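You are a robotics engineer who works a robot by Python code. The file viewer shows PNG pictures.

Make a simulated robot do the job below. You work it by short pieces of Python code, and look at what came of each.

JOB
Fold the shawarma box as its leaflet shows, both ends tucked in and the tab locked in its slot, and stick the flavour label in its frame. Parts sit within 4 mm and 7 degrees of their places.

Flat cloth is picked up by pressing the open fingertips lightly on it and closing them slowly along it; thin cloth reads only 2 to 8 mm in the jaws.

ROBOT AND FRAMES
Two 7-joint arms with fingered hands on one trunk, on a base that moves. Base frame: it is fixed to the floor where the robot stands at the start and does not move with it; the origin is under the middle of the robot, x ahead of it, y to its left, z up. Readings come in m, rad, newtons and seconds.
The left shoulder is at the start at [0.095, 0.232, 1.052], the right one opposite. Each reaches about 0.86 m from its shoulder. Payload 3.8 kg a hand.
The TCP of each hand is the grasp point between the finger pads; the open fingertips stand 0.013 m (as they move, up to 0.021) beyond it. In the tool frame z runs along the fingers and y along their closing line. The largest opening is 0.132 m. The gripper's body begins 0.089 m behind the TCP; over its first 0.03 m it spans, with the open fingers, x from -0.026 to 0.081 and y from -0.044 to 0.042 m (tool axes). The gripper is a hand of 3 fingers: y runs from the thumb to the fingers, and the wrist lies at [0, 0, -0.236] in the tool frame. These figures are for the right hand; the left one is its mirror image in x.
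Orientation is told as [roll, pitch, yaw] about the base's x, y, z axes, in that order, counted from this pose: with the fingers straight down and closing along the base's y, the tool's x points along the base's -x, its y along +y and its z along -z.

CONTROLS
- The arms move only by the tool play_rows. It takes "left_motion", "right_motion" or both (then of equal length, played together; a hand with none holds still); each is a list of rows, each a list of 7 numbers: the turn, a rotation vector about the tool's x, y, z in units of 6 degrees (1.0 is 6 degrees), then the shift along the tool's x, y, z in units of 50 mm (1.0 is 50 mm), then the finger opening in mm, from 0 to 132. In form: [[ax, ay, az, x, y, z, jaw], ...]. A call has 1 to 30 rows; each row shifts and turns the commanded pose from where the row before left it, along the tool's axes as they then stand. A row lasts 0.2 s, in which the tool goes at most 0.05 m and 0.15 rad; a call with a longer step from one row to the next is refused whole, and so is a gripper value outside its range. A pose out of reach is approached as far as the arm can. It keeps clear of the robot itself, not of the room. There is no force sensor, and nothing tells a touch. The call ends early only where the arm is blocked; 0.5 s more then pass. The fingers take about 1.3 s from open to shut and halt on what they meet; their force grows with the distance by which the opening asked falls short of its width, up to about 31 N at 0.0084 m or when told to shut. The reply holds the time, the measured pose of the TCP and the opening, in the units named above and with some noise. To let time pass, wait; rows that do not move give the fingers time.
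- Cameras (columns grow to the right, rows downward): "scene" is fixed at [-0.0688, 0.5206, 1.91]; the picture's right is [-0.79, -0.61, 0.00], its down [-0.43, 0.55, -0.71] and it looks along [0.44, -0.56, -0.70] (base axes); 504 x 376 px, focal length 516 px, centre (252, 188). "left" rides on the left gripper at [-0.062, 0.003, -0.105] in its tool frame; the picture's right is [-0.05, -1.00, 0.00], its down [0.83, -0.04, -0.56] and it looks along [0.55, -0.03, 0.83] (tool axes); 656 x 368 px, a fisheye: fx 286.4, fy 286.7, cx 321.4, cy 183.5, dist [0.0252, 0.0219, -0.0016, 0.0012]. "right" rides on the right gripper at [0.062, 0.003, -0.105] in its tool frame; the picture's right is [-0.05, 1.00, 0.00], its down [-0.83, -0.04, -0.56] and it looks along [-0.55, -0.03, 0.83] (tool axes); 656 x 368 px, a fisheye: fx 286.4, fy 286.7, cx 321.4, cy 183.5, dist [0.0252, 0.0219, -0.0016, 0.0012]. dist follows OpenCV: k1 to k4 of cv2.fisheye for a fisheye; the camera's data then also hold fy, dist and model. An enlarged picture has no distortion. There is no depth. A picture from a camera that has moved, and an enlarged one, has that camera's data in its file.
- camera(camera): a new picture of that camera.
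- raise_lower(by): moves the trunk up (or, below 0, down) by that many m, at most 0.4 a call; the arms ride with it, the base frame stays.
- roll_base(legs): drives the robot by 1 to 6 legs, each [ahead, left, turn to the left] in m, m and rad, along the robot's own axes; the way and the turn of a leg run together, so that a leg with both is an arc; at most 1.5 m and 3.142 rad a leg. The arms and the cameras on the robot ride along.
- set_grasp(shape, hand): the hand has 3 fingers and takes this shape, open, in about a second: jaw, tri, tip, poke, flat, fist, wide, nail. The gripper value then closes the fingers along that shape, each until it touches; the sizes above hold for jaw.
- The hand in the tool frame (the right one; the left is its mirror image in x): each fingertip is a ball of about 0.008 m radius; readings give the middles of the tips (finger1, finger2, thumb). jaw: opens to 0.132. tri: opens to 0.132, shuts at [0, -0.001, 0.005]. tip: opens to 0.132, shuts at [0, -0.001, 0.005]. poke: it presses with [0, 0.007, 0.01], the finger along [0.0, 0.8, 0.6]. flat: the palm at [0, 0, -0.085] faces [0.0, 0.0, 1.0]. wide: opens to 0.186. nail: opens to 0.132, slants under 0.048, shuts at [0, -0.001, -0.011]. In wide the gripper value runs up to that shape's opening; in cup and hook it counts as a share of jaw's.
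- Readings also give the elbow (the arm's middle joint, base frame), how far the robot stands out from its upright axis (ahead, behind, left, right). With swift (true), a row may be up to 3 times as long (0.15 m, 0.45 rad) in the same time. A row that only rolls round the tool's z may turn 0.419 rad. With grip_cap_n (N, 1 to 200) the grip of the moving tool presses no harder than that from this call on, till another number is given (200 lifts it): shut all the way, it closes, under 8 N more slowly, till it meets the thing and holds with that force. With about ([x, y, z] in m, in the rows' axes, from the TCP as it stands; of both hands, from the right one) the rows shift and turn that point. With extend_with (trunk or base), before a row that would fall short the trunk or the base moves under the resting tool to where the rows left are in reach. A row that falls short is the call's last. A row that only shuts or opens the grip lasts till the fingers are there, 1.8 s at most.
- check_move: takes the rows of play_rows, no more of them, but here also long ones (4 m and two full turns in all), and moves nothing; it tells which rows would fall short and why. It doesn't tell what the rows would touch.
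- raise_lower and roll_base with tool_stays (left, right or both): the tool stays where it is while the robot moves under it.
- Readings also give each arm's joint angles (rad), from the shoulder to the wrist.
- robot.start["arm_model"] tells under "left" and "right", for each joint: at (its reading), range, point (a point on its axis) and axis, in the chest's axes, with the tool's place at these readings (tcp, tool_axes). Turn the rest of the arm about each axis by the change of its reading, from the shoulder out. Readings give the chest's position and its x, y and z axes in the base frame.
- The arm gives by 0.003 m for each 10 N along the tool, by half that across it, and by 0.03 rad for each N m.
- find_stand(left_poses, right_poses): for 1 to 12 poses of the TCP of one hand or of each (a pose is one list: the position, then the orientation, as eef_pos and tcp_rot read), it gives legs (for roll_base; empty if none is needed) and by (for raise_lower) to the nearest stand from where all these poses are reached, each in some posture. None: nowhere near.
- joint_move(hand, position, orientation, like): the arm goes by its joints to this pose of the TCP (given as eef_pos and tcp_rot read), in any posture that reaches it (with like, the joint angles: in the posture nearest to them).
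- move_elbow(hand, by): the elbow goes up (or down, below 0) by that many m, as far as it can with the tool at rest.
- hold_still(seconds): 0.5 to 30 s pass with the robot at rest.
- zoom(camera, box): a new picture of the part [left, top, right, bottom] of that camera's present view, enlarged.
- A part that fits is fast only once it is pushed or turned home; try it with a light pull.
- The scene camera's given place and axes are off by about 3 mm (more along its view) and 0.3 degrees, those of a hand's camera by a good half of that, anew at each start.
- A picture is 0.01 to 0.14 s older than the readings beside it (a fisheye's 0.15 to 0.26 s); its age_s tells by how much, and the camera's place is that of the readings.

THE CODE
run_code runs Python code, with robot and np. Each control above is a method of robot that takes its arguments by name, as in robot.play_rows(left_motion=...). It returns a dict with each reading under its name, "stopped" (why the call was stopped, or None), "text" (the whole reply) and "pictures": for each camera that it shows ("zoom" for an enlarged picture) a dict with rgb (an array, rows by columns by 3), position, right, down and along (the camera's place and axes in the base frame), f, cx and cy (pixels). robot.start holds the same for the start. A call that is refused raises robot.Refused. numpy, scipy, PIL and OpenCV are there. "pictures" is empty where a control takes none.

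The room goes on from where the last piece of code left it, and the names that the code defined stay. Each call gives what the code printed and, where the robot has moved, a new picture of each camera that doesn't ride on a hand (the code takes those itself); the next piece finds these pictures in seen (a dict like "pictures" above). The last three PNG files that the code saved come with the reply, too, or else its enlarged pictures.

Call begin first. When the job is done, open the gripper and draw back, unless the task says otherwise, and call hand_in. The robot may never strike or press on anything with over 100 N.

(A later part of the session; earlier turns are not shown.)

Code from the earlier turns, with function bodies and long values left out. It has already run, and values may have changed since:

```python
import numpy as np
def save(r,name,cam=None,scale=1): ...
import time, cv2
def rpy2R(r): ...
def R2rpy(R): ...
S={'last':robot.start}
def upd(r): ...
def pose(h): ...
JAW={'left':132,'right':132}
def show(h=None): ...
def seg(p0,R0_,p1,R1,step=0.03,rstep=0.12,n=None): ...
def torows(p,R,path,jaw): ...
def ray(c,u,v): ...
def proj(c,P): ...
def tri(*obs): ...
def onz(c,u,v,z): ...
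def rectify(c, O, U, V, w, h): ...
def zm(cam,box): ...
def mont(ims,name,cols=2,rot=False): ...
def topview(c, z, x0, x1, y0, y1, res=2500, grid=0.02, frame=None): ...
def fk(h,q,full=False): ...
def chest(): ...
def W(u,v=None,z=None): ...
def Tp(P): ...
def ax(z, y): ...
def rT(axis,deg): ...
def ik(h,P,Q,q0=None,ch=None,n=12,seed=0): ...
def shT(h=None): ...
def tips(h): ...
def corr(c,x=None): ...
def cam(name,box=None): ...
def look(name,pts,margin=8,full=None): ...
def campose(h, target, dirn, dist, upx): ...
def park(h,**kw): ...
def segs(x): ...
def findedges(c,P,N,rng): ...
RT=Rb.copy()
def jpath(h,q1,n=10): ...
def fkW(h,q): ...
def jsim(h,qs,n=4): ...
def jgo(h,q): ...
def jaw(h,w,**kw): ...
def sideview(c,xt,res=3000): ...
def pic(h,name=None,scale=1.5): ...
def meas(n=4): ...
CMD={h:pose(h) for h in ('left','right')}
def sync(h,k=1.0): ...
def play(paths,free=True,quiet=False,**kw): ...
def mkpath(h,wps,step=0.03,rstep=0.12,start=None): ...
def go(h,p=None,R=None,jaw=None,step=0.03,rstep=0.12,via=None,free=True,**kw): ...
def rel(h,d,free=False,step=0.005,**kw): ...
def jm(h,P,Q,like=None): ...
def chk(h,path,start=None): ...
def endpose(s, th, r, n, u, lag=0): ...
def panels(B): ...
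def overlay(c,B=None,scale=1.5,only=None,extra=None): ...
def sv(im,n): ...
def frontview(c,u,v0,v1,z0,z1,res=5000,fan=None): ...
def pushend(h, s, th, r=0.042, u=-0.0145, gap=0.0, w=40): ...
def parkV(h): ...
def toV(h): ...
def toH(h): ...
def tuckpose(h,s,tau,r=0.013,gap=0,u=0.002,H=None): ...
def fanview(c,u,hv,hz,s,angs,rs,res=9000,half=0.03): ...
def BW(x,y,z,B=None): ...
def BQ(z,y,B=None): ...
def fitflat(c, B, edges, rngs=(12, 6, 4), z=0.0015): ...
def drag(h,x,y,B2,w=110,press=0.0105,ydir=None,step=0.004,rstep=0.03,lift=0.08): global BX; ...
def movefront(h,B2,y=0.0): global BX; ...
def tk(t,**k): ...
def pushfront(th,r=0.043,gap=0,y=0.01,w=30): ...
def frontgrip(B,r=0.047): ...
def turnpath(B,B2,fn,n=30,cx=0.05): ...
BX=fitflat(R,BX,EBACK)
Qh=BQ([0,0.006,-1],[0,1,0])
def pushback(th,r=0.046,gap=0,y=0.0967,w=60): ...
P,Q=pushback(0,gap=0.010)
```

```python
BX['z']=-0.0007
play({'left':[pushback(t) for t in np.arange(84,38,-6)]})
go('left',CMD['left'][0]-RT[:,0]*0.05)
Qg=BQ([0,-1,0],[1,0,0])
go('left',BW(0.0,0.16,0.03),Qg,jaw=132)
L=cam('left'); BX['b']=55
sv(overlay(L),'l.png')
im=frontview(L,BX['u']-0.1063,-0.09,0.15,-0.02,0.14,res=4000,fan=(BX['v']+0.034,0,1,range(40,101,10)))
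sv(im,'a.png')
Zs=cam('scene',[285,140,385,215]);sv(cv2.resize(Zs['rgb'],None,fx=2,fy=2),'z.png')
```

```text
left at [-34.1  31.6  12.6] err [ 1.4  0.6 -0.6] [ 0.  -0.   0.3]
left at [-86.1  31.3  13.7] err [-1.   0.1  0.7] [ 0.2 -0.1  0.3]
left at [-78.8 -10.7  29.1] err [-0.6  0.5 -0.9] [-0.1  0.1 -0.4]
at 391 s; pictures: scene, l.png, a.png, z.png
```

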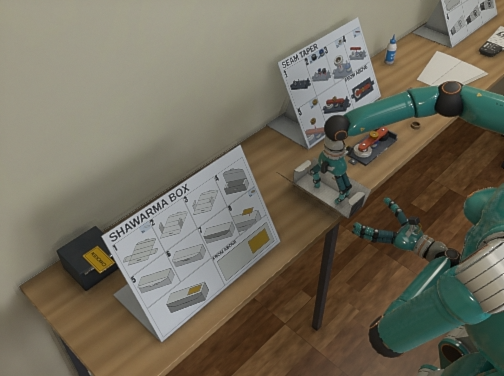

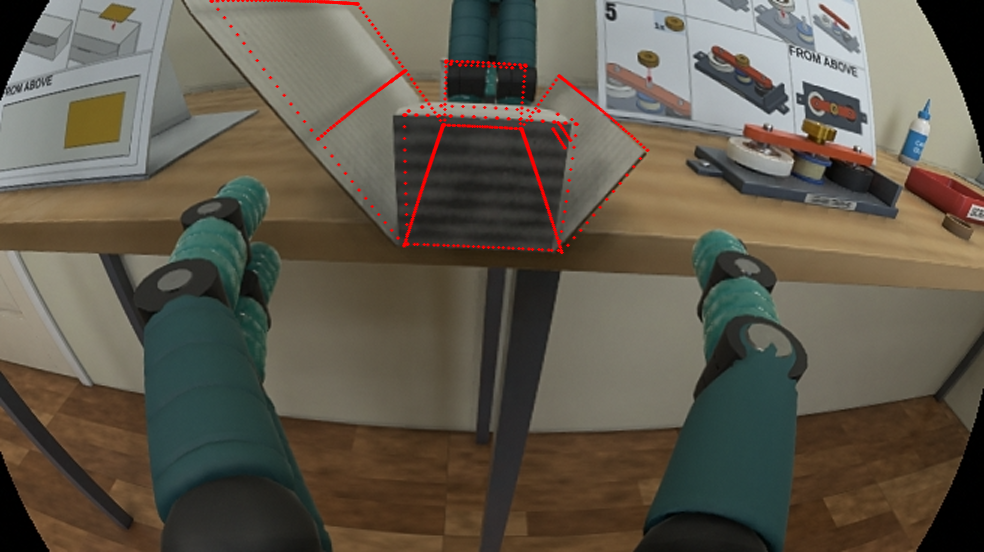

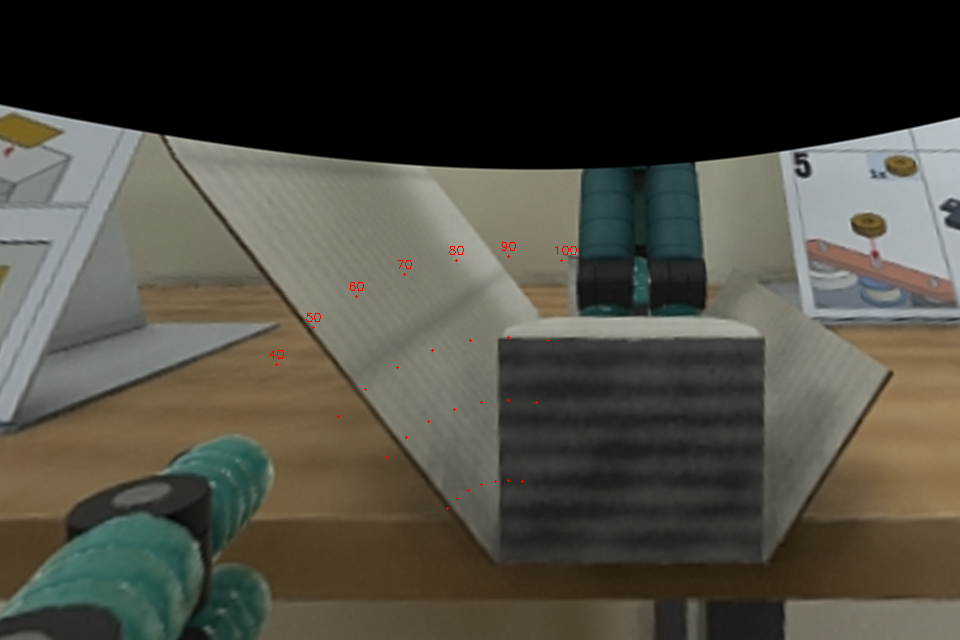

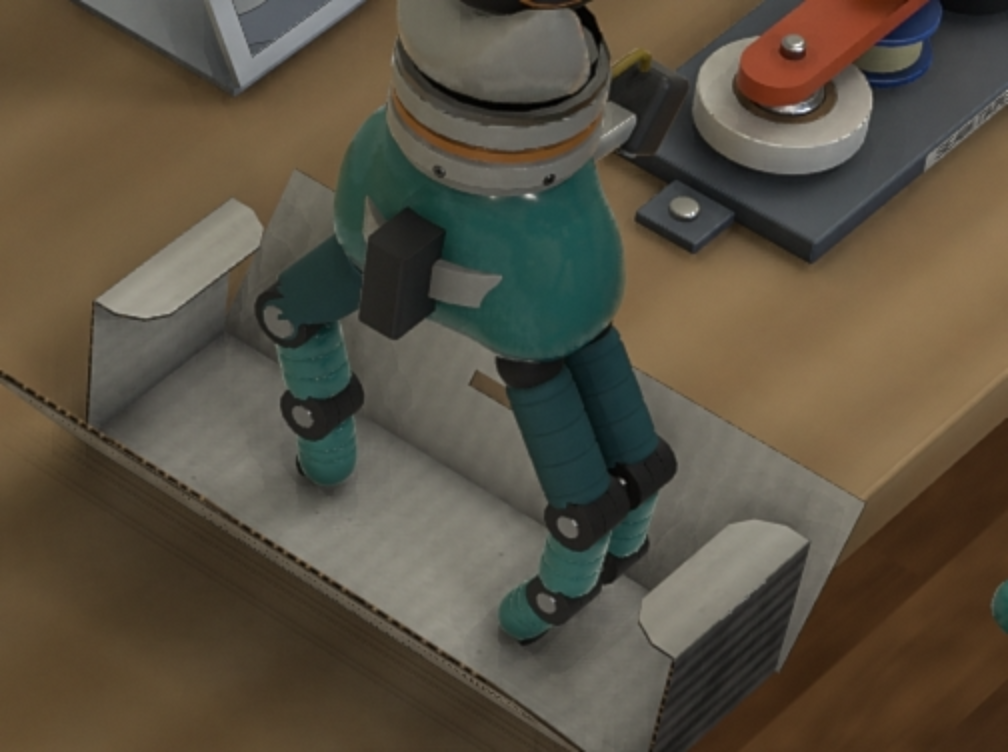

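```python
BX.update(v=-0.0085,b=51,f=56.5)
GY,GZ=0.088,0.0228
go('left',BW(0.007,0.135,GZ),Qg,step=0.015)
go('left',BW(0.007,GY,GZ),step=0.01)
pic('left','a.png')
path=[(BW(x,GY,GZ),Qg,w) for x,w in zip(np.linspace(0.007,0.0,14),np.linspace(125,74,14))]
play({'left':path},free=False,grip_cap_n=25)
print(np.round(tips('left')*1000,1).tolist(),S['last']['left_gripper_width'])
jaw('left',55); print(np.round(tips('left')*1000,1).tolist(),S['last']['left_gripper_width'])
BX.update(b=90,f=90)
L=cam('left');sv(overlay(L,only=['eL','f','b']),'l.png');sv(overlay(cam('right'),only=['b','bot','f']),'r.png')
```

```text
left at [-54.2  -1.   21.7] err [-1.   0.5 -1.1] [-0.1 -0.1  0. ]
left at [-5.7 -0.8 24.3] err [0.5 0.7 1.5] [-0.1 -0.2  0. ]
left at [-5.2 -5.2 23.7] err [1.  3.3 0.9] [-0.  -0.1  0.8]
[[0.9, 26.9, 35.9], [1.1, 28.2, 12.0], [2.5, -51.3, 23.3]] 0.0618
[[1.8, 26.1, 35.6], [0.9, 25.7, 12.5], [0.4, -54.2, 24.0]] 0.0605
at 441 s; pictures: scene, a.png, l.png, r.png
```

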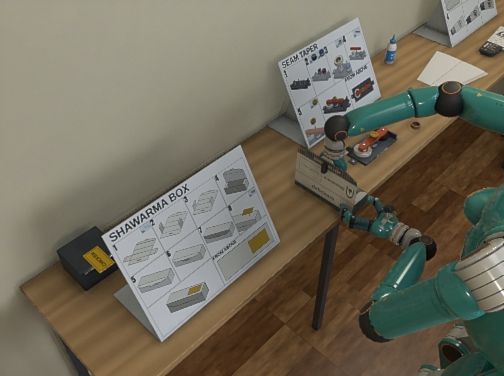

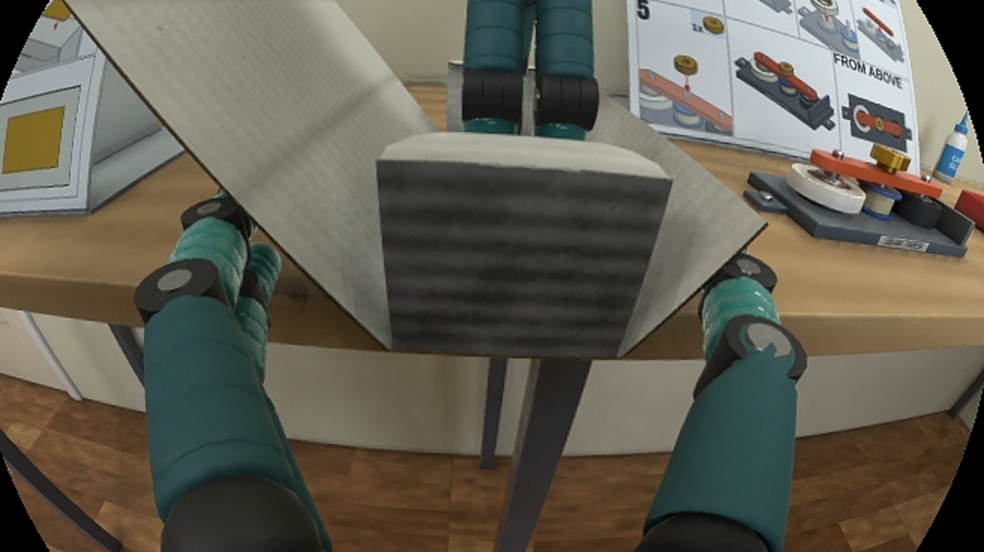

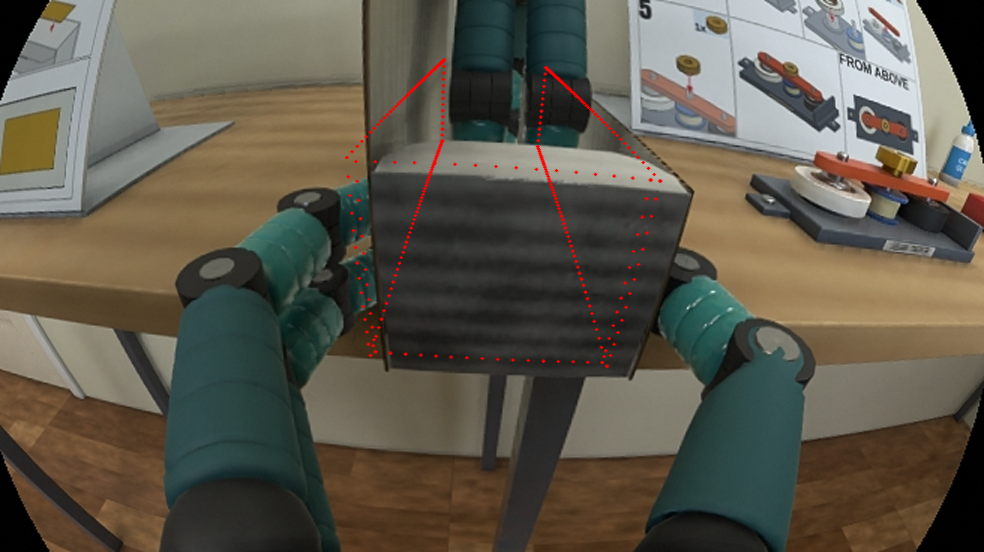

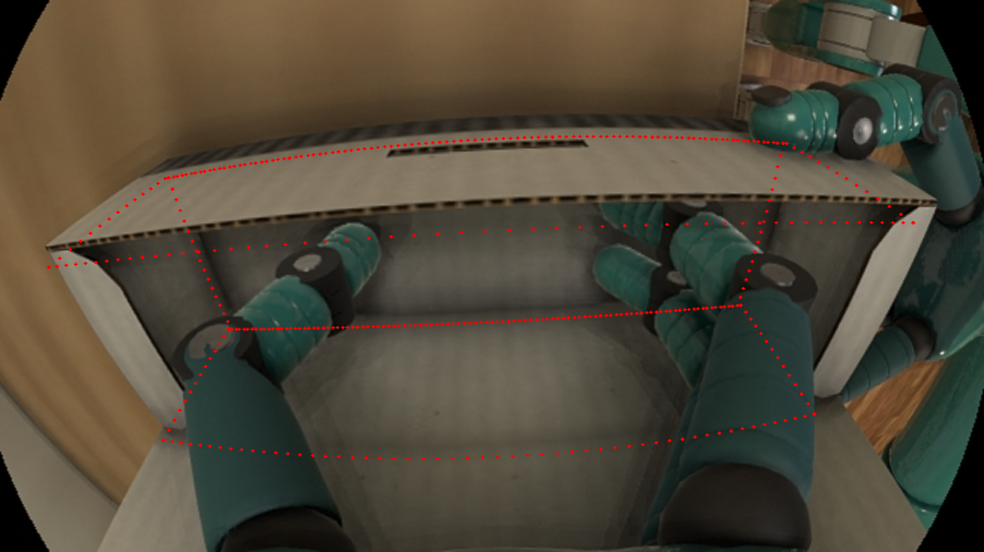

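```python
jaw('left',0,grip_cap_n=15); print(np.round(tips('left')*1000,1).tolist(),S['last']['left_gripper_width'])
rel('right',[0,0,0.012]); 
rel('right',[0,-0.003,0.06],free=True,step=0.015)
rel('right',[0,-0.05,0.08],free=True,step=0.025)
shT('left');print(np.round(tips('left')*1000,1).tolist(),S['last']['left_gripper_width'])
L=cam('left');sv(overlay(L,only=['eL','f','b']),'l.png');R=cam('right');sv(overlay(R),'r.png')
Zs=cam('scene',[285,140,385,215]);sv(cv2.resize(Zs['rgb'],None,fx=2,fy=2),'z.png')
```

```text
[[1.9, 26.1, 35.6], [0.9, 25.7, 12.5], [0.5, -54.2, 23.9]] 0.0608
right at [ 78.2 -13.9  22.4] err [ 0.  -0.7 -0.1] [0.2 0.1 0. ]
right at [ 79.3 -16.6  84.1] err [ 1.1 -0.4  1.6] [0.2 0.1 0. ]
right at [ 78.3 -66.  162.4] err [-0.2  0.3 -0.6] [ 0.2 -0.   0.1]
left T [-5.5 -7.9 23.9] z [1.    0.002 0.002] y [-0.002  1.    -0.002] w 0.0609 elb [-0.29  0.28  0.06] q [ 0.76  0.31 -1.28  1.7   2.08  1.45  0.05]
[[-0.2, 23.2, 35.2], [-0.1, 23.3, 12.5], [-1.3, -56.5, 24.1]] 0.0609
at 445 s; pictures: scene, l.png, r.png, z.png
```

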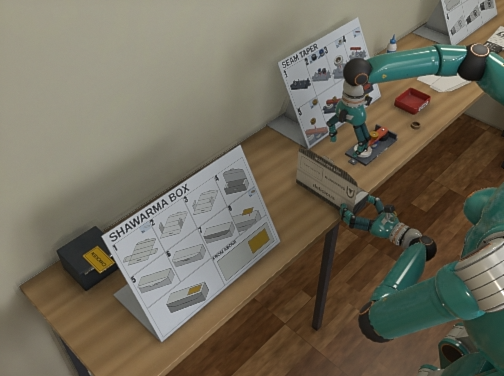

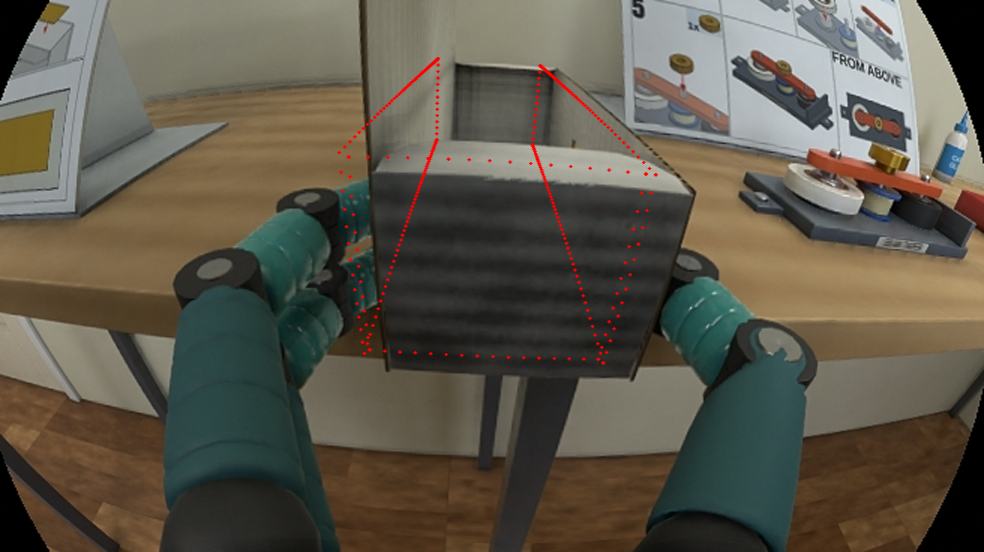

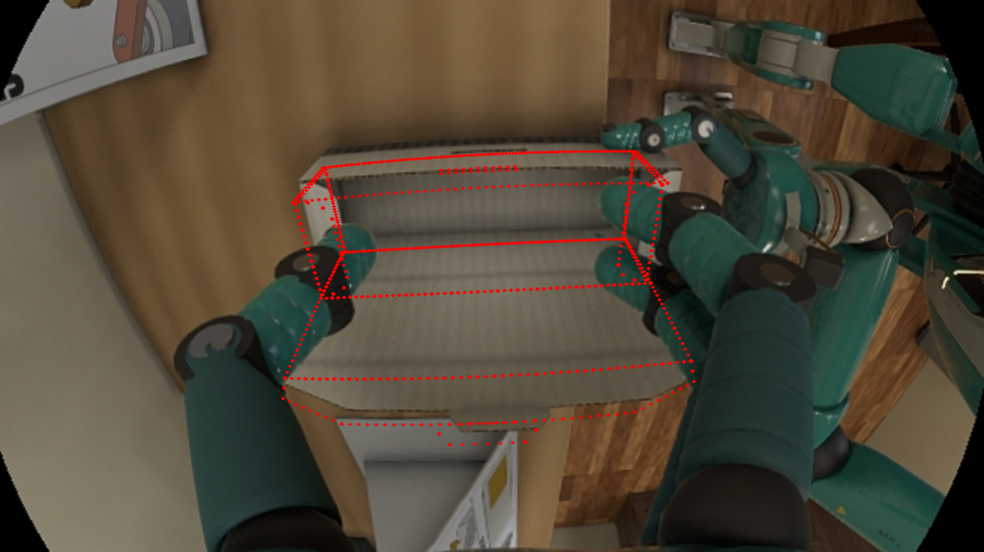

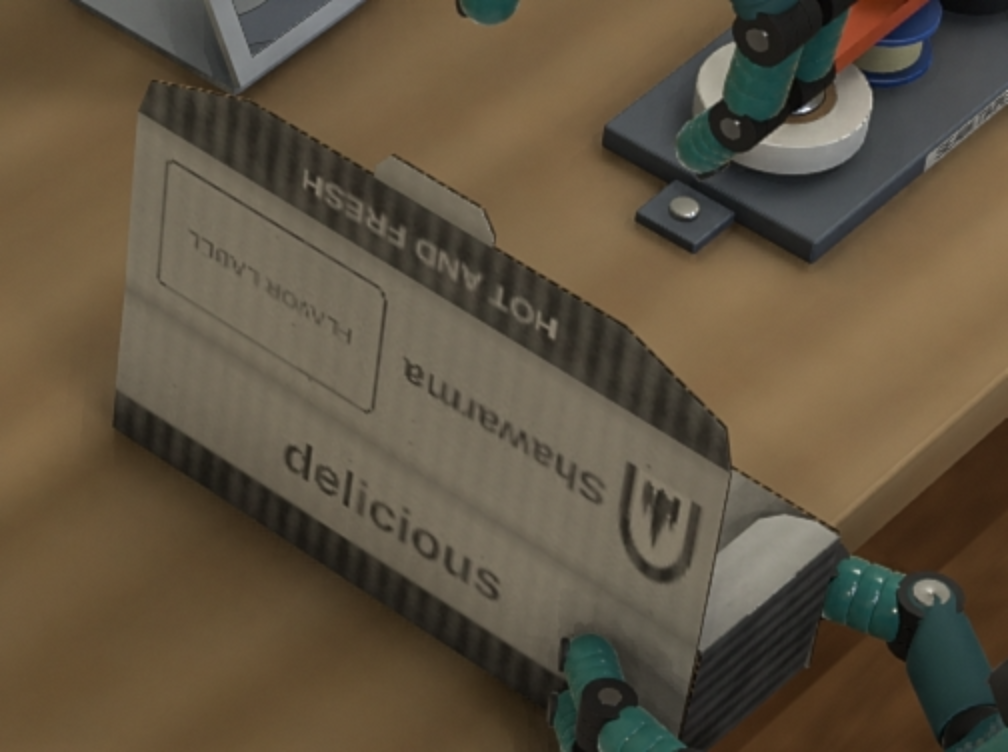

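```python
BX.update(u=0.080,v=-0.0165)
P,Q=campose('right',(0.08,-0.04,0.04),(0,1,-0.55),0.24,(0,-0.5,-1)); print(Tp(P))
go('right',P,Q,jaw=132)
upd(robot.hold_still(seconds=0.5))
R=cam('right');Rz=look('right',np.array([BW(x,y,z) for x in(-.04,.04) for y in (-.115,.115) for z in (0,.07)]),full=R)
def sideB(c,x,y0,y1,z0,z1,res=4500,B=None):
    B=B or BX
    O=BW(x,y1,z1,B); return rectify(c,O,BW(x,y0,z1,B)-O,np.array([0,0,z0-z1]),int((y1-y0)*res),int((z1-z0)*res))
sv(sideB(Rz,-0.0355,-0.13,0.13,-0.015,0.10),'a.png'); sv(overlay(R),'r.png')
```

```text
[ 0.0793 -0.1466  0.0914]
right at [  79.7 -146.7   89.9] err [ 0.4 -0.1 -1.5] [-0.1  0.   0.4]
at 447 s; pictures: scene, a.png, r.png
```

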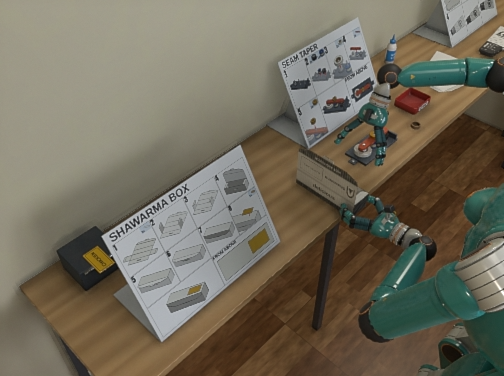

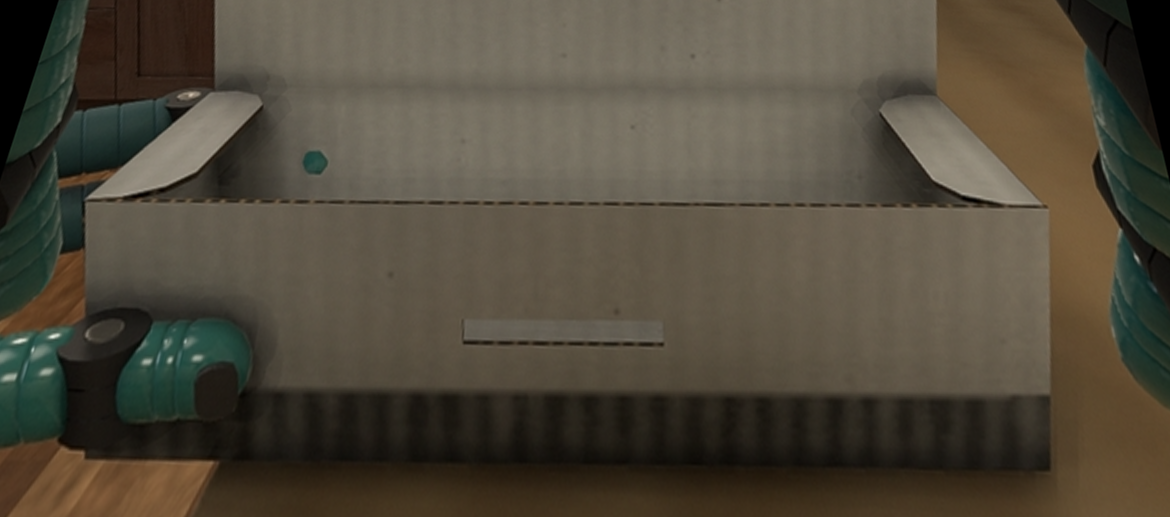

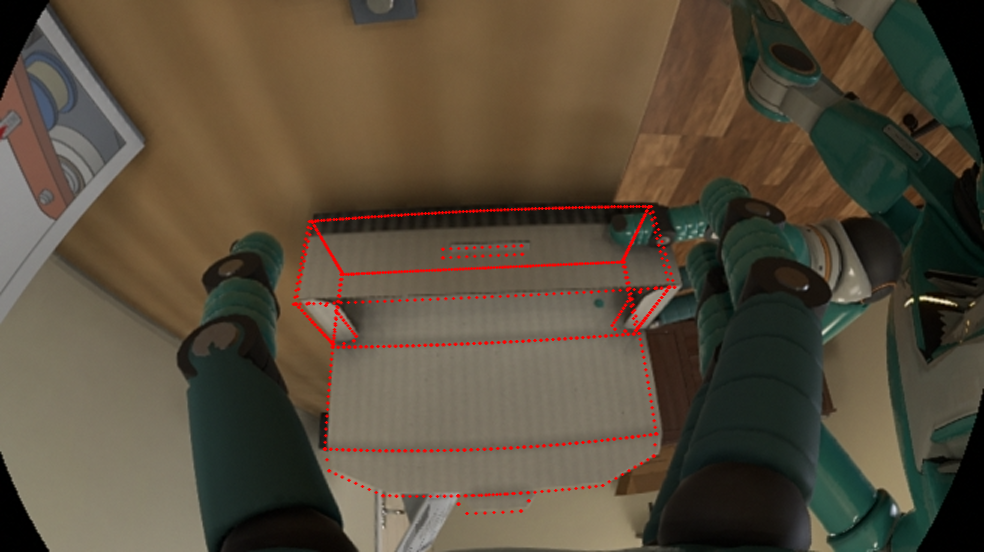

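```python
BX.update(u=0.0765,v=-0.0165,yaw=89.3)
def pushlid(th,r=0.055,gap=0,y=0.0,tilt=0,w=100):
    t=np.radians(th); d=np.array([-np.sin(t),0,np.cos(t)]); n=np.array([np.cos(t),0,np.sin(t)])
    c=np.array([0.034,y,0.057])+r*d+(0.0095+gap)*n
    a=np.radians(tilt); Q=BQ([np.sin(a),0,-np.cos(a)],[-np.cos(a),0,-np.sin(a)])
    return BW(*c)-Q@np.array([0,-(w/2000+0.0088),0.004]),Q
P,Q=pushlid(0,r=0.14,gap=0.012)
go('right',P,Q,jaw=100,via=[(W(0.08,-0.15,0.2),ax([0,0.3,-1],[-1,-1,0]))])
go('right',*pushlid(0,gap=0.012),step=0.02)
shT('right');print(np.round(tips('right')*1000,1).tolist())
sv(overlay(cam('right'),only=['l','p','t']),'r.png'); pic('left')
```

```text
right at [ 76.  -20.3 202.3] err [-0.5 -0.5  1.3] [-0.5 -0.2 -0. ]
right at [ 76.3 -21.4 115.7] err [-0.1 -1.6 -0.3] [ 0.   0.4 -0.1]
right T [ 76.3 -21.4 115.7] z [-0.007  0.    -1.   ] y [-0.013 -1.     0.   ] w 0.0997 elb [-0.11 -0.25  0.38] q [ 1.85  0.53 -1.4   1.12 -1.48  1.5  -0.58]
[[88.4, -78.6, 109.9], [63.9, -79.6, 109.4], [77.7, 37.5, 111.5]]
at 452 s; pictures: scene, r.png, l.png
```

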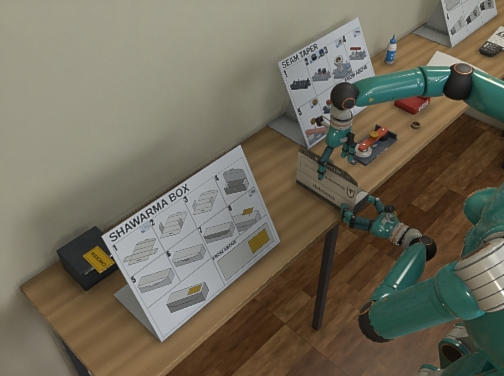

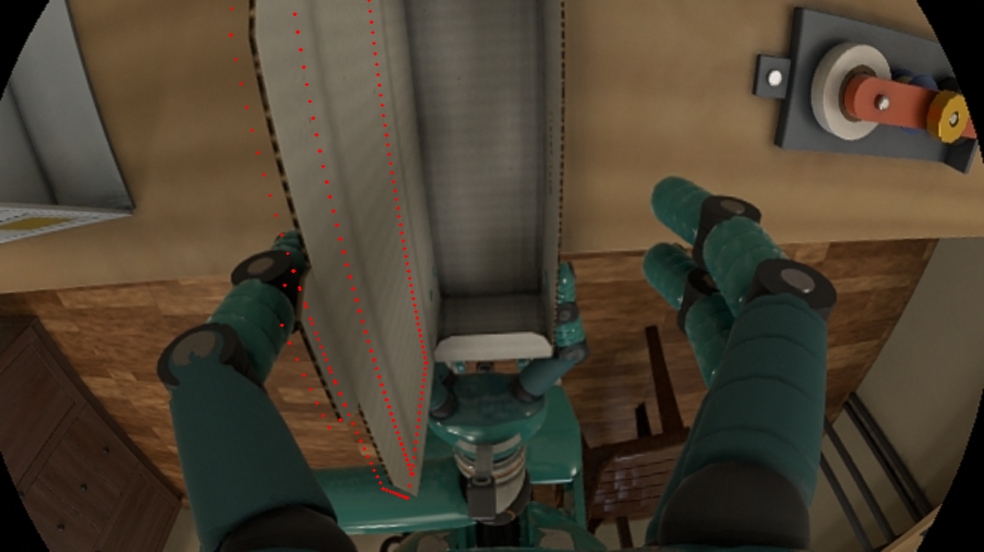

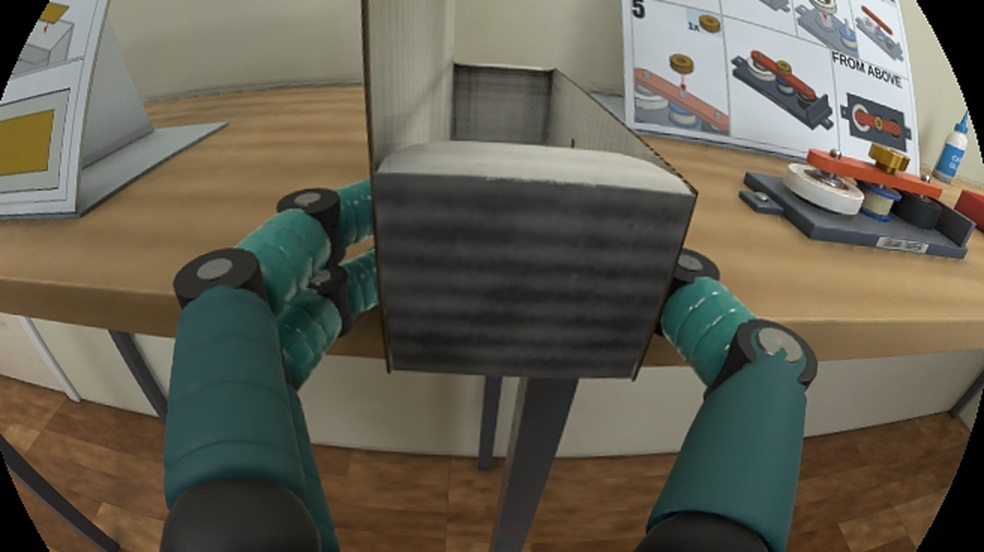

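```python
play({'right':[pushlid(0,gap=0.005)]+[pushlid(t) for t in np.arange(0,61,5)]},free=False)
pic('left','a.png')
play({'right':[pushlid(t) for t in (65,70,75,80,84,88,90,91,91)]},free=False)
print(np.round(tips('right')*1000,1).tolist());print(np.round(tips('left')*1000,1).tolist())
L=pic('left');sv(overlay(cam('right'),dict(BX,l=90),only=['l','p','t']),'r.png')
```

```text
right at [ 75.3 -82.7  98.1] err [-0.4  1.5  1.4] [ 0.1  0.4 -0.1]
right at [ 75.1 -94.1  69.7] err [-0.4  2.4  0.2] [ 0.2 -0.   0.1]
[[87.4, -151.2, 63.8], [62.9, -152.3, 63.1], [75.7, -35.1, 66.2]]
[[-0.6, 21.3, 35.2], [-0.5, 22.7, 11.2], [-1.9, -58.1, 24.5]]
at 457 s; pictures: scene, a.png, l.png, r.png
```

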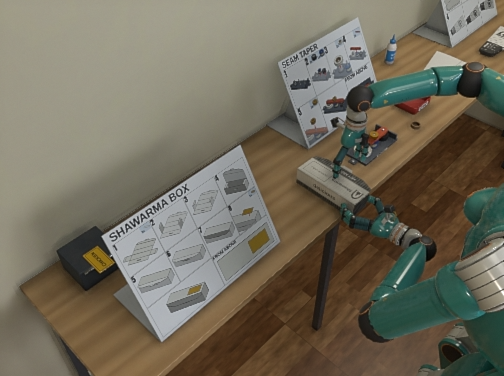

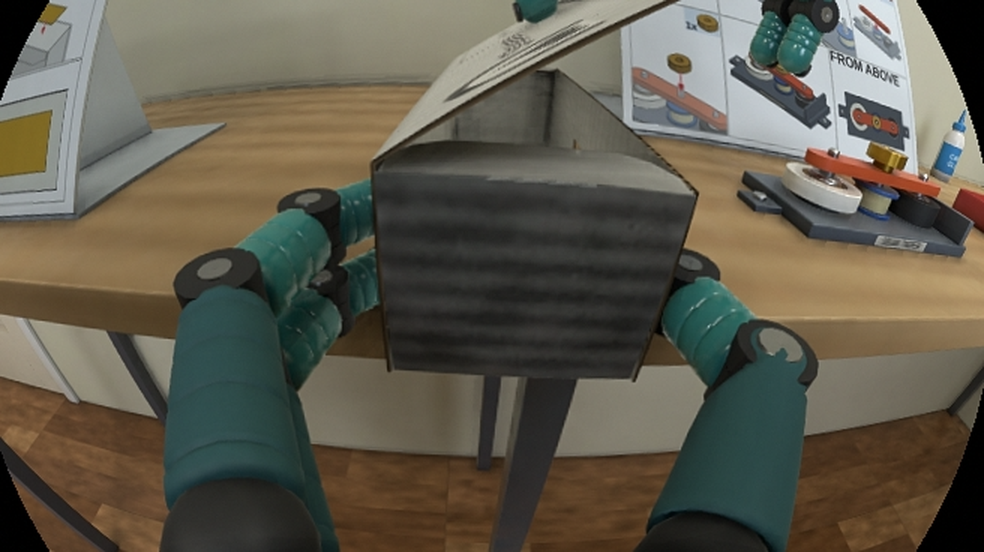

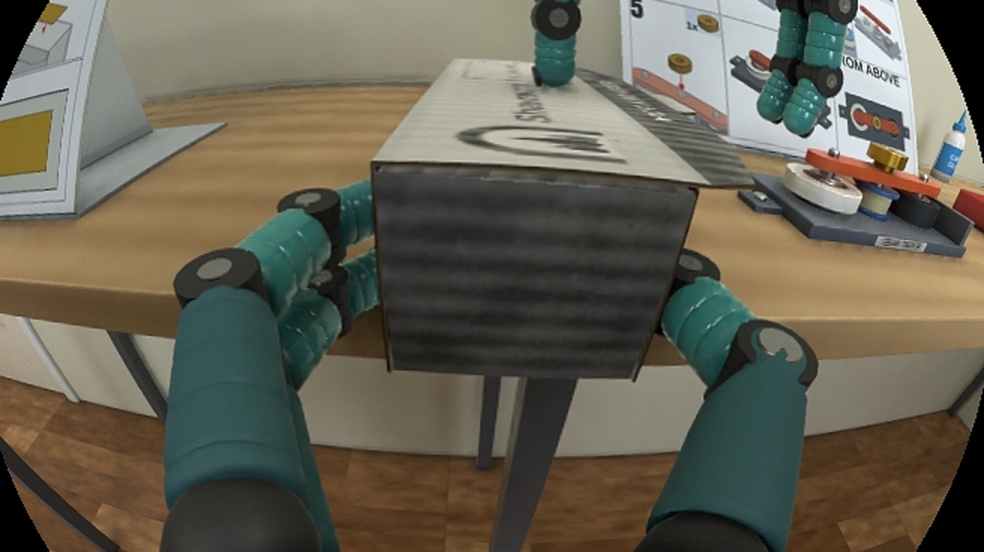

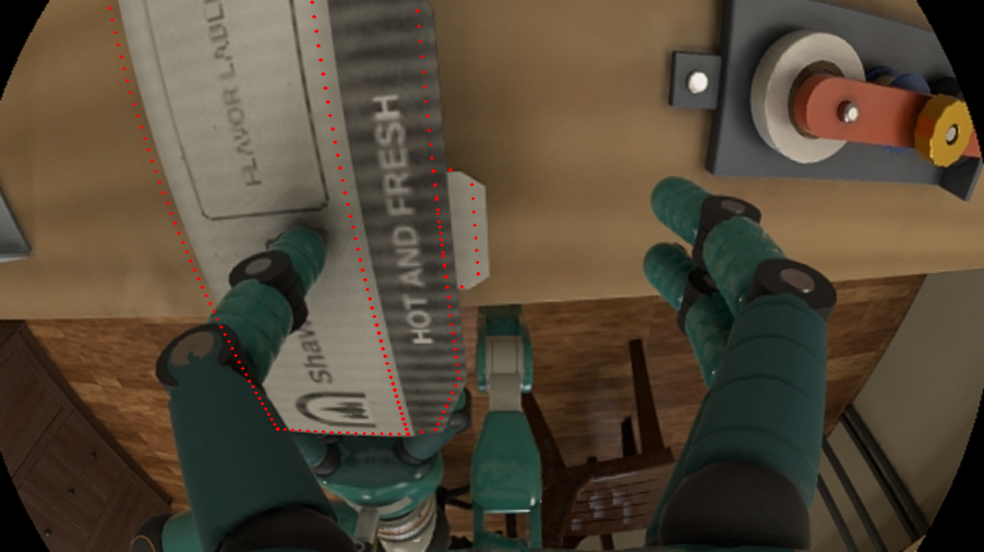

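```python
play({'right':[pushlid(t) for t in np.arange(85,39,-7)]+[pushlid(35,gap=0.01)]},free=False)
L0=cam('left')
rel('right',[0,-0.03,0.09],free=True,step=0.03)
P,Q=pushlid(35,gap=0.01); go('right',W(0.08,-0.16,0.23),Q)
jaw('left',132)
go('left',BW(0.010,0.17,0.03),step=0.012)
go('left',BW(0.02,0.20,0.085))
L=cam('left'); BX.update(b=54,f=57,l=55)
sv(overlay(L),'l.png')
sv(frontview(L,BX['u']-0.1063,-0.11,0.11,-0.02,0.17,res=4000),'a.png')
```

```text
right at [ 74.8 -55.8 118.3] err [-1.2  1.1  1.1] [ 0.   0.  -0.1]
right at [ 75.5 -85.  207. ] err [-0.5  1.9 -0.2] [ 0.   0.  -0.1]
right at [  78.2 -156.5  229.5] err [-1.8  3.5 -0.5] [ 0.1 -0.  -0.1]
left at [-92.   -5.2  30.2] err [ 1.4 -0.7  0.2] [-0.1 -0.1  0. ]
left at [-122.5    7.5   85.6] err [0.7 1.5 0.6] [-0.   0.1  0.2]
at 466 s; pictures: scene, l.png, a.png
```

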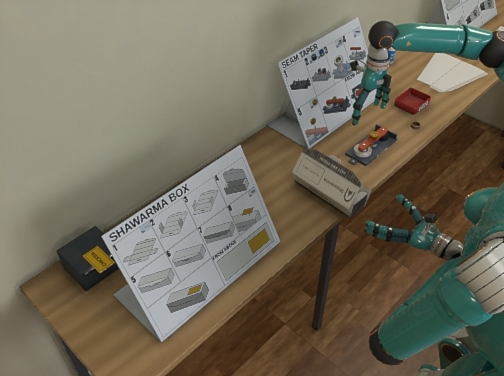

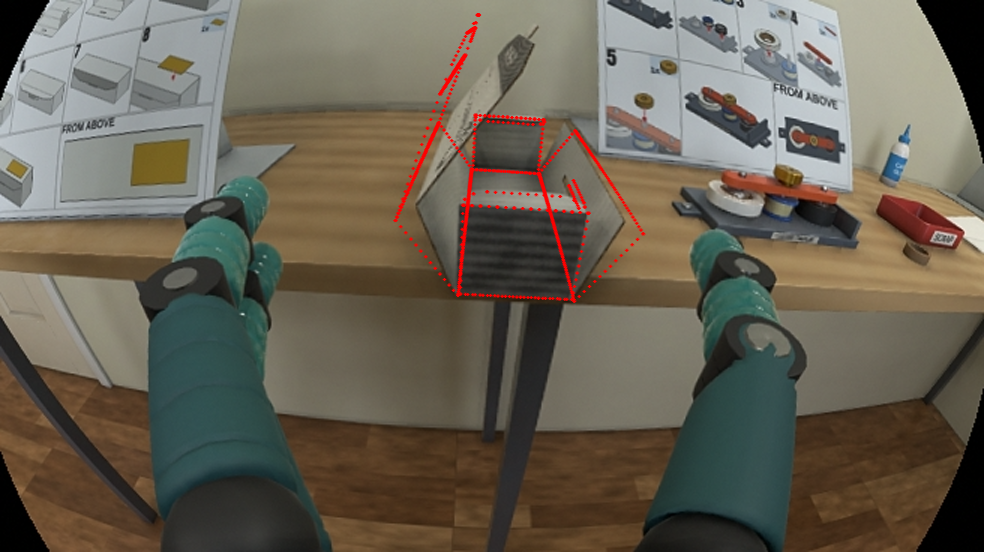

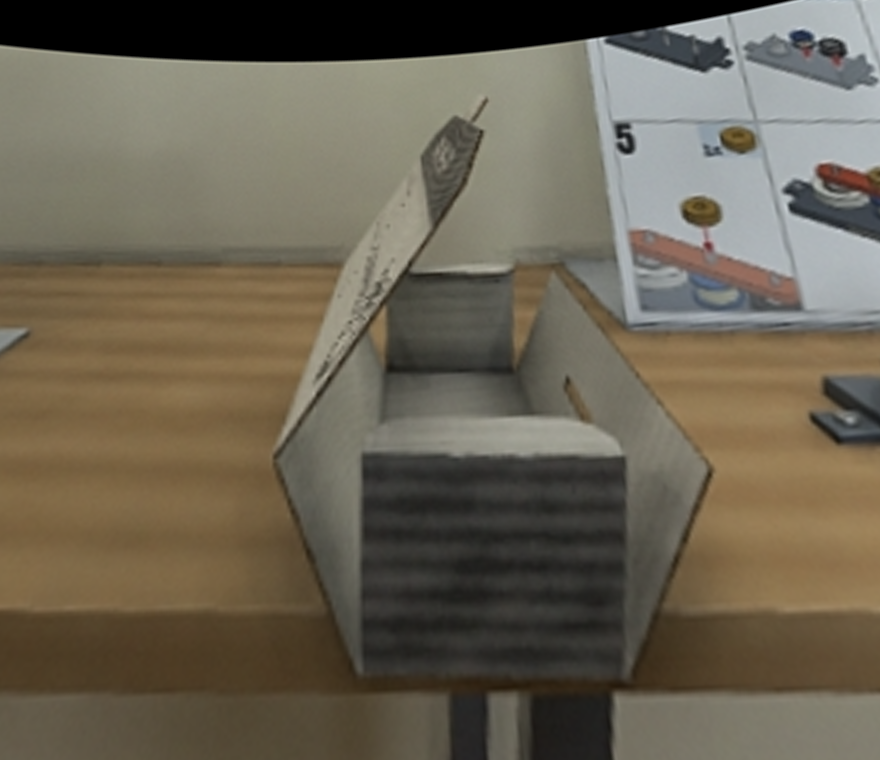

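```python
BX.update(u=0.0765,v=-0.0151,yaw=89.3,b=69,f=69,l=55.7,p=-0.5,z=0.0)
def PF(name,s,y,n,B=None):
    # point on a panel: s from its crease, y along the crease, n toward the inside
    o,Rp=panels(B or BX)[1][name]; return W(o+Rp@np.array([s,y,n]))
def PD(name,d,B=None): return RT@panels(B or BX)[1][name][1]@np.array(d,float)
def flappinch(ang=45,y=0.032,s=0.0135,back=0.0):
    a=np.radians(ang); z=PD('p',[-np.sin(a),-np.cos(a),0]); yv=PD('p',[0,0,-1]); Q=np.c_[np.cross(yv,z),yv,z]
    return PF('p',s,y,0)-z*(0.005+back),Q
for ang in (30,45):
    P,Q=flappinch(ang); print(ang,Tp(P),RT.T@Q[:,2]); chk('left',[flappinch(ang,back=0.05),(P,Q)]); print(ik('left',P,Q,q0=S['last']['left_joint angles'],n=6))
go('right',*campose('right',(0.08,-0.01,0.11),(0,1,-0.45),0.20,(0,-0.5,-1)),jaw=132)
R=cam('right');sv(overlay(R),'r.png')
```

```text
30 [ 0.0402 -0.009   0.1245] [ 0.8694  0.2704 -0.4135]
["left hand would fall short: row 1, 2 (row 1: the arm would meet the robot's body; short by 0.127 m and 0.733 rad; another posture of the arm reaches the last pose; with extend_with the robot looks for a place from which the rows are in reach)", 'left fingertips at the last pose, as now bent (base frame): [[0.397, -0.426, 0.974], [0.387, -0.413, 0.957], [0.376, -0.542, 0.882]]']
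[(0.28, array([ 0.81, -0.12, -0.7 ,  1.77, -0.82, -1.67,  1.84]), array([-0.29,  0.15,  0.07])), (0.23, array([ 0.77, -0.17, -0.66,  1.77,  2.27,  1.62, -1.34]), array([-0.31,  0.14,  0.07]))]
45 [ 0.041  -0.0095  0.1254] [ 0.7119  0.3888 -0.5848]
["left hand would fall short: row 1, 2 (row 1: the arm would meet the robot's body; short by 0.149 m and 0.96 rad; another posture of the arm reaches the last pose; with extend_with the robot looks for a place from which the rows are in reach)", 'left fingertips at the last pose, as now bent (base frame): [[0.4, -0.425, 0.973], [0.384, -0.414, 0.959], [0.376, -0.542, 0.882]]']
[(0.12, array([ 0.93, -0.28, -0.52,  1.61,  2.3 ,  1.84, -1.39]), array([-0.28,  0.1 ,  0.1 ])), (0.11, array([ 0.97, -0.22, -0.57,  1.61, -0.76, -1.9 ,  1.81]), array([-0.27,  0.11,  0.11])), (0.04, array([ 1.73,  0.31, -1.44,  1.64,  0.63, -1.96,  2.89]), array([-0.12,  0.19,  0.31]))]
right at [ 79.8 -84.3 136.5] err [ 0.5 -0.4  0.2] [-0.3 -0.2 -0. ]
at 469 s; pictures: scene, r.png
```

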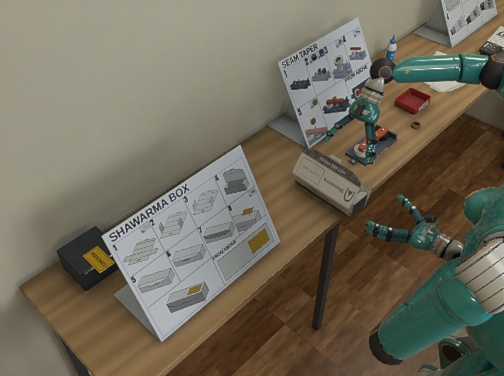

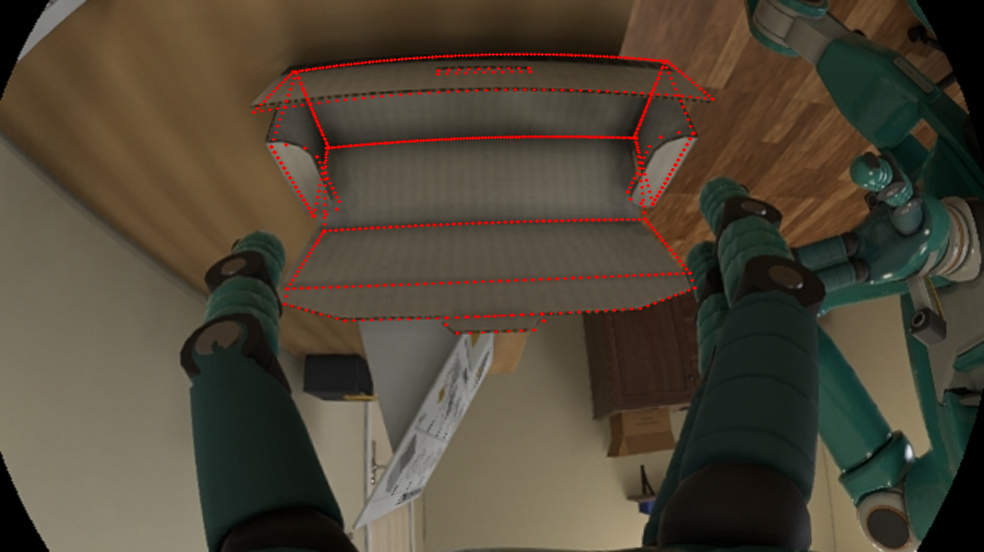

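```python
for ang in (0,10,15,20,25):
    P,Q=flappinch(ang); print(ang,np.round(Tp(P),3),np.round(RT.T@Q[:,2],2)); chk('left',[flappinch(ang,back=0.10),(P,Q)])
shT()
```

```text
0 [ 0.04  -0.008  0.122] [ 1.   -0.01  0.  ]
['every row is in reach', 'left fingertips at the last pose, as now bent (base frame): [[0.391, -0.426, 0.976], [0.393, -0.413, 0.956], [0.376, -0.542, 0.882]]']
10 [ 0.04  -0.008  0.123] [ 0.99  0.09 -0.14]
["left hand would fall short: row 1, 2 (row 1: the arm would meet the robot's body; short by 0.073 m and 0.524 rad; another posture of the arm reaches the last pose; with extend_with the robot looks for a place from which the rows are in reach)", 'left fingertips at the last pose, as now bent (base frame): [[0.393, -0.426, 0.975], [0.391, -0.413, 0.956], [0.376, -0.542, 0.882]]']
15 [ 0.04  -0.008  0.124] [ 0.97  0.13 -0.21]
["left hand would fall short: row 1, 2 (row 1: the arm would meet the robot's body; short by 0.09 m and 0.628 rad; another posture of the arm reaches the last pose; with extend_with the robot looks for a place from which the rows are in reach)", 'left fingertips at the last pose, as now bent (base frame): [[0.394, -0.426, 0.975], [0.39, -0.413, 0.956], [0.376, -0.542, 0.882]]']
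20 [ 0.04  -0.009  0.124] [ 0.94  0.18 -0.28]
["left hand would fall short: row 1, 2 (row 1: the arm would meet the robot's body; short by 0.1 m and 0.681 rad; another posture of the arm reaches the last pose; with extend_with the robot looks for a place from which the rows are in reach)", 'left fingertips at the last pose, as now bent (base frame): [[0.395, -0.426, 0.975], [0.389, -0.413, 0.956], [0.376, -0.542, 0.882]]']
25 [ 0.04  -0.009  0.124] [ 0.91  0.23 -0.35]
["left hand would fall short: row 1, 2 (row 1: the arm would meet the robot's body; short by 0.109 m and 0.733 rad; another posture of the arm reaches the last pose; with extend_with the robot looks for a place from which the rows are in reach)", 'left fingertips at the last pose, as now bent (base frame): [[0.396, -0.426, 0.975], [0.388, -0.413, 0.957], [0.376, -0.542, 0.882]]']
left T [-122.6    7.6   85.7] z [1.    0.    0.001] y [-0.     1.    -0.002] w 0.131 elb [-0.34  0.3   0.05] q [ 0.62  0.34 -1.42  2.11  1.92  1.68 -0.23]
right T [ 79.8 -84.3 136.5] z [-0.022  0.529 -0.848] y [-1.    -0.027  0.009] w 0.1318 elb [-0.15 -0.39  0.35] q [ 1.64  0.95 -1.27  1.35 -1.1   1.16  0.62]
at 469 s; pictures: scene
```

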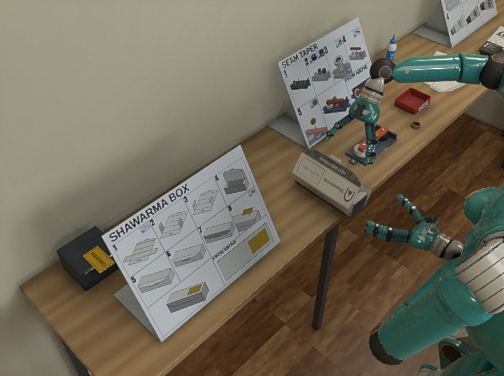

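```python
Q0=CMD['left'][1]
for ang in (0,10,20,30):
    P,Q=flappinch(ang); print(ang); chk('left',[(W(-0.07,0.03,0.17),Q0),(W(0.02,0.0,0.18),flappinch(0)[1]),flappinch(ang,s=0.06),(P,Q)])
```

```text
0
["left hand would fall short: row 1, 2 (row 1: the arm would meet the robot's body; short by 0.087 m and 0.0 rad; another posture of the arm reaches the last pose; with extend_with the robot looks for a place from which the rows are in reach)", 'left fingertips at the last pose, as now bent (base frame): [[0.391, -0.426, 0.975], [0.393, -0.413, 0.956], [0.376, -0.542, 0.882]]']
10
["left hand would fall short: row 1, 2, 3 (row 1: the arm would meet the robot's body; short by 0.087 m and 0.0 rad; another posture of the arm reaches the last pose; with extend_with the robot looks for a place from which the rows are in reach)", 'left fingertips at the last pose, as now bent (base frame): [[0.393, -0.426, 0.975], [0.391, -0.413, 0.956], [0.376, -0.542, 0.882]]']
20
["left hand would fall short: row 1, 2, 3, 4 (row 1: the arm would meet the robot's body; short by 0.087 m and 0.0 rad; another posture of the arm reaches the last pose; with extend_with the robot looks for a place from which the rows are in reach)", 'left fingertips at the last pose, as now bent (base frame): [[0.395, -0.426, 0.975], [0.389, -0.413, 0.956], [0.376, -0.542, 0.882]]']
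30
["left hand would fall short: row 1, 2, 3, 4 (row 1: the arm would meet the robot's body; short by 0.087 m and 0.0 rad; another posture of the arm reaches the last pose; with extend_with the robot looks for a place from which the rows are in reach)", 'left fingertips at the last pose, as now bent (base frame): [[0.397, -0.426, 0.974], [0.387, -0.413, 0.957], [0.376, -0.542, 0.882]]']
at 469 s; pictures: scene
```

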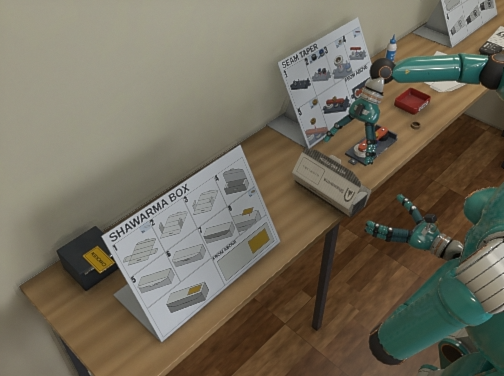

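```python
rel('right',[0,0,0.08],free=True,step=0.03)
def base(legs,**kw):
    r=upd(robot.roll_base(legs=legs,**kw)); sync('left');sync('right'); print(r['robot x, y, heading'],'chest',np.round(Tp(chest()[0]),3)); return r
base([[0.0,-0.14,0]])
shT()
Q0=CMD['left'][1]
for ang in (0,15,30,40):
    P,Q=flappinch(ang); print(ang); chk('left',[(W(-0.08,-0.02,0.09),Q0),(W(-0.05,0.0,0.17),flappinch(0)[1]),flappinch(ang,s=0.06),(P,Q)])
```

```text
right at [ 79.  -84.5 216. ] err [-0.5 -0.5 -0.4] [-0.2 -0.1  0.1]
[-0.1609, -0.5579, -0.103] chest [-0.479 -0.143  0.347]
left T [-122.5 -133.6   85.8] z [1.    0.    0.002] y [-0.     1.    -0.004] w 0.131 elb [-0.34  0.16  0.04] q [ 0.62  0.34 -1.42  2.11  1.92  1.68 -0.23]
right T [  78.9 -227.1  216.5] z [-0.025  0.529 -0.848] y [-0.999 -0.03   0.011] w 0.1318 elb [-0.15 -0.53  0.4 ] q [ 1.78  0.98 -1.25  1.34 -1.04  1.28  0.67]
0
['every row is in reach', 'left fingertips at the last pose, as now bent (base frame): [[0.392, -0.427, 0.976], [0.393, -0.414, 0.956], [0.377, -0.543, 0.882]]']
15
['every row is in reach', 'left fingertips at the last pose, as now bent (base frame): [[0.395, -0.427, 0.976], [0.39, -0.414, 0.956], [0.377, -0.543, 0.882]]']
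30
['every row is in reach', 'left fingertips at the last pose, as now bent (base frame): [[0.398, -0.427, 0.975], [0.387, -0.414, 0.957], [0.377, -0.543, 0.882]]']
40
['every row is in reach', 'left fingertips at the last pose, as now bent (base frame): [[0.399, -0.427, 0.974], [0.385, -0.414, 0.958], [0.377, -0.543, 0.882]]']
at 472 s; pictures: scene
```

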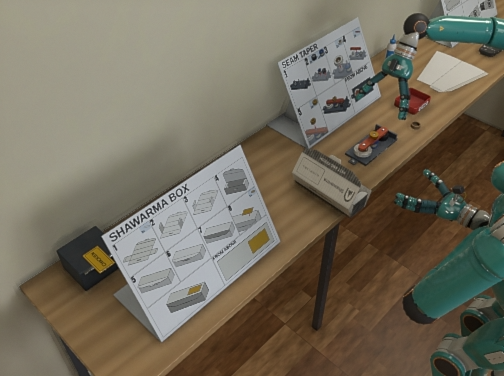

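```python
JAW['left']=24
FP=dict(ang=25,y=0.033)
play({'left':mkpath('left',[(W(-0.08,-0.03,0.09),Q0),(W(-0.06,-0.03,0.17),flappinch(0)[1]),flappinch(s=0.06,**FP)])},grip_cap_n=18)
go('left',*flappinch(s=0.0125,**FP),step=0.01)
go('right',*campose('right',(0.08,-0.01,0.12),(-0.25,1,-0.6),0.22,(0,-0.5,-1)))
L=cam('left');R=cam('right');sv(overlay(L,only=['l','p','t']),'l.png');sv(overlay(R,only=['l','p','t']),'r.png')
```

```text
left at [ 39.7 -38.1 162.1] err [ 1.  -3.2 -0.6] [ 0.2  0.2 -0.1]
left at [ 39.4  -8.9 124.7] err [ 0.4 -0.8  1.3] [ 0.2  0.1 -0. ]
right at [ 99.7 -97.  164.2] err [-0.3 -1.3  0.2] [0.2 0.1 0.1]
at 479 s; pictures: scene, l.png, r.png
```

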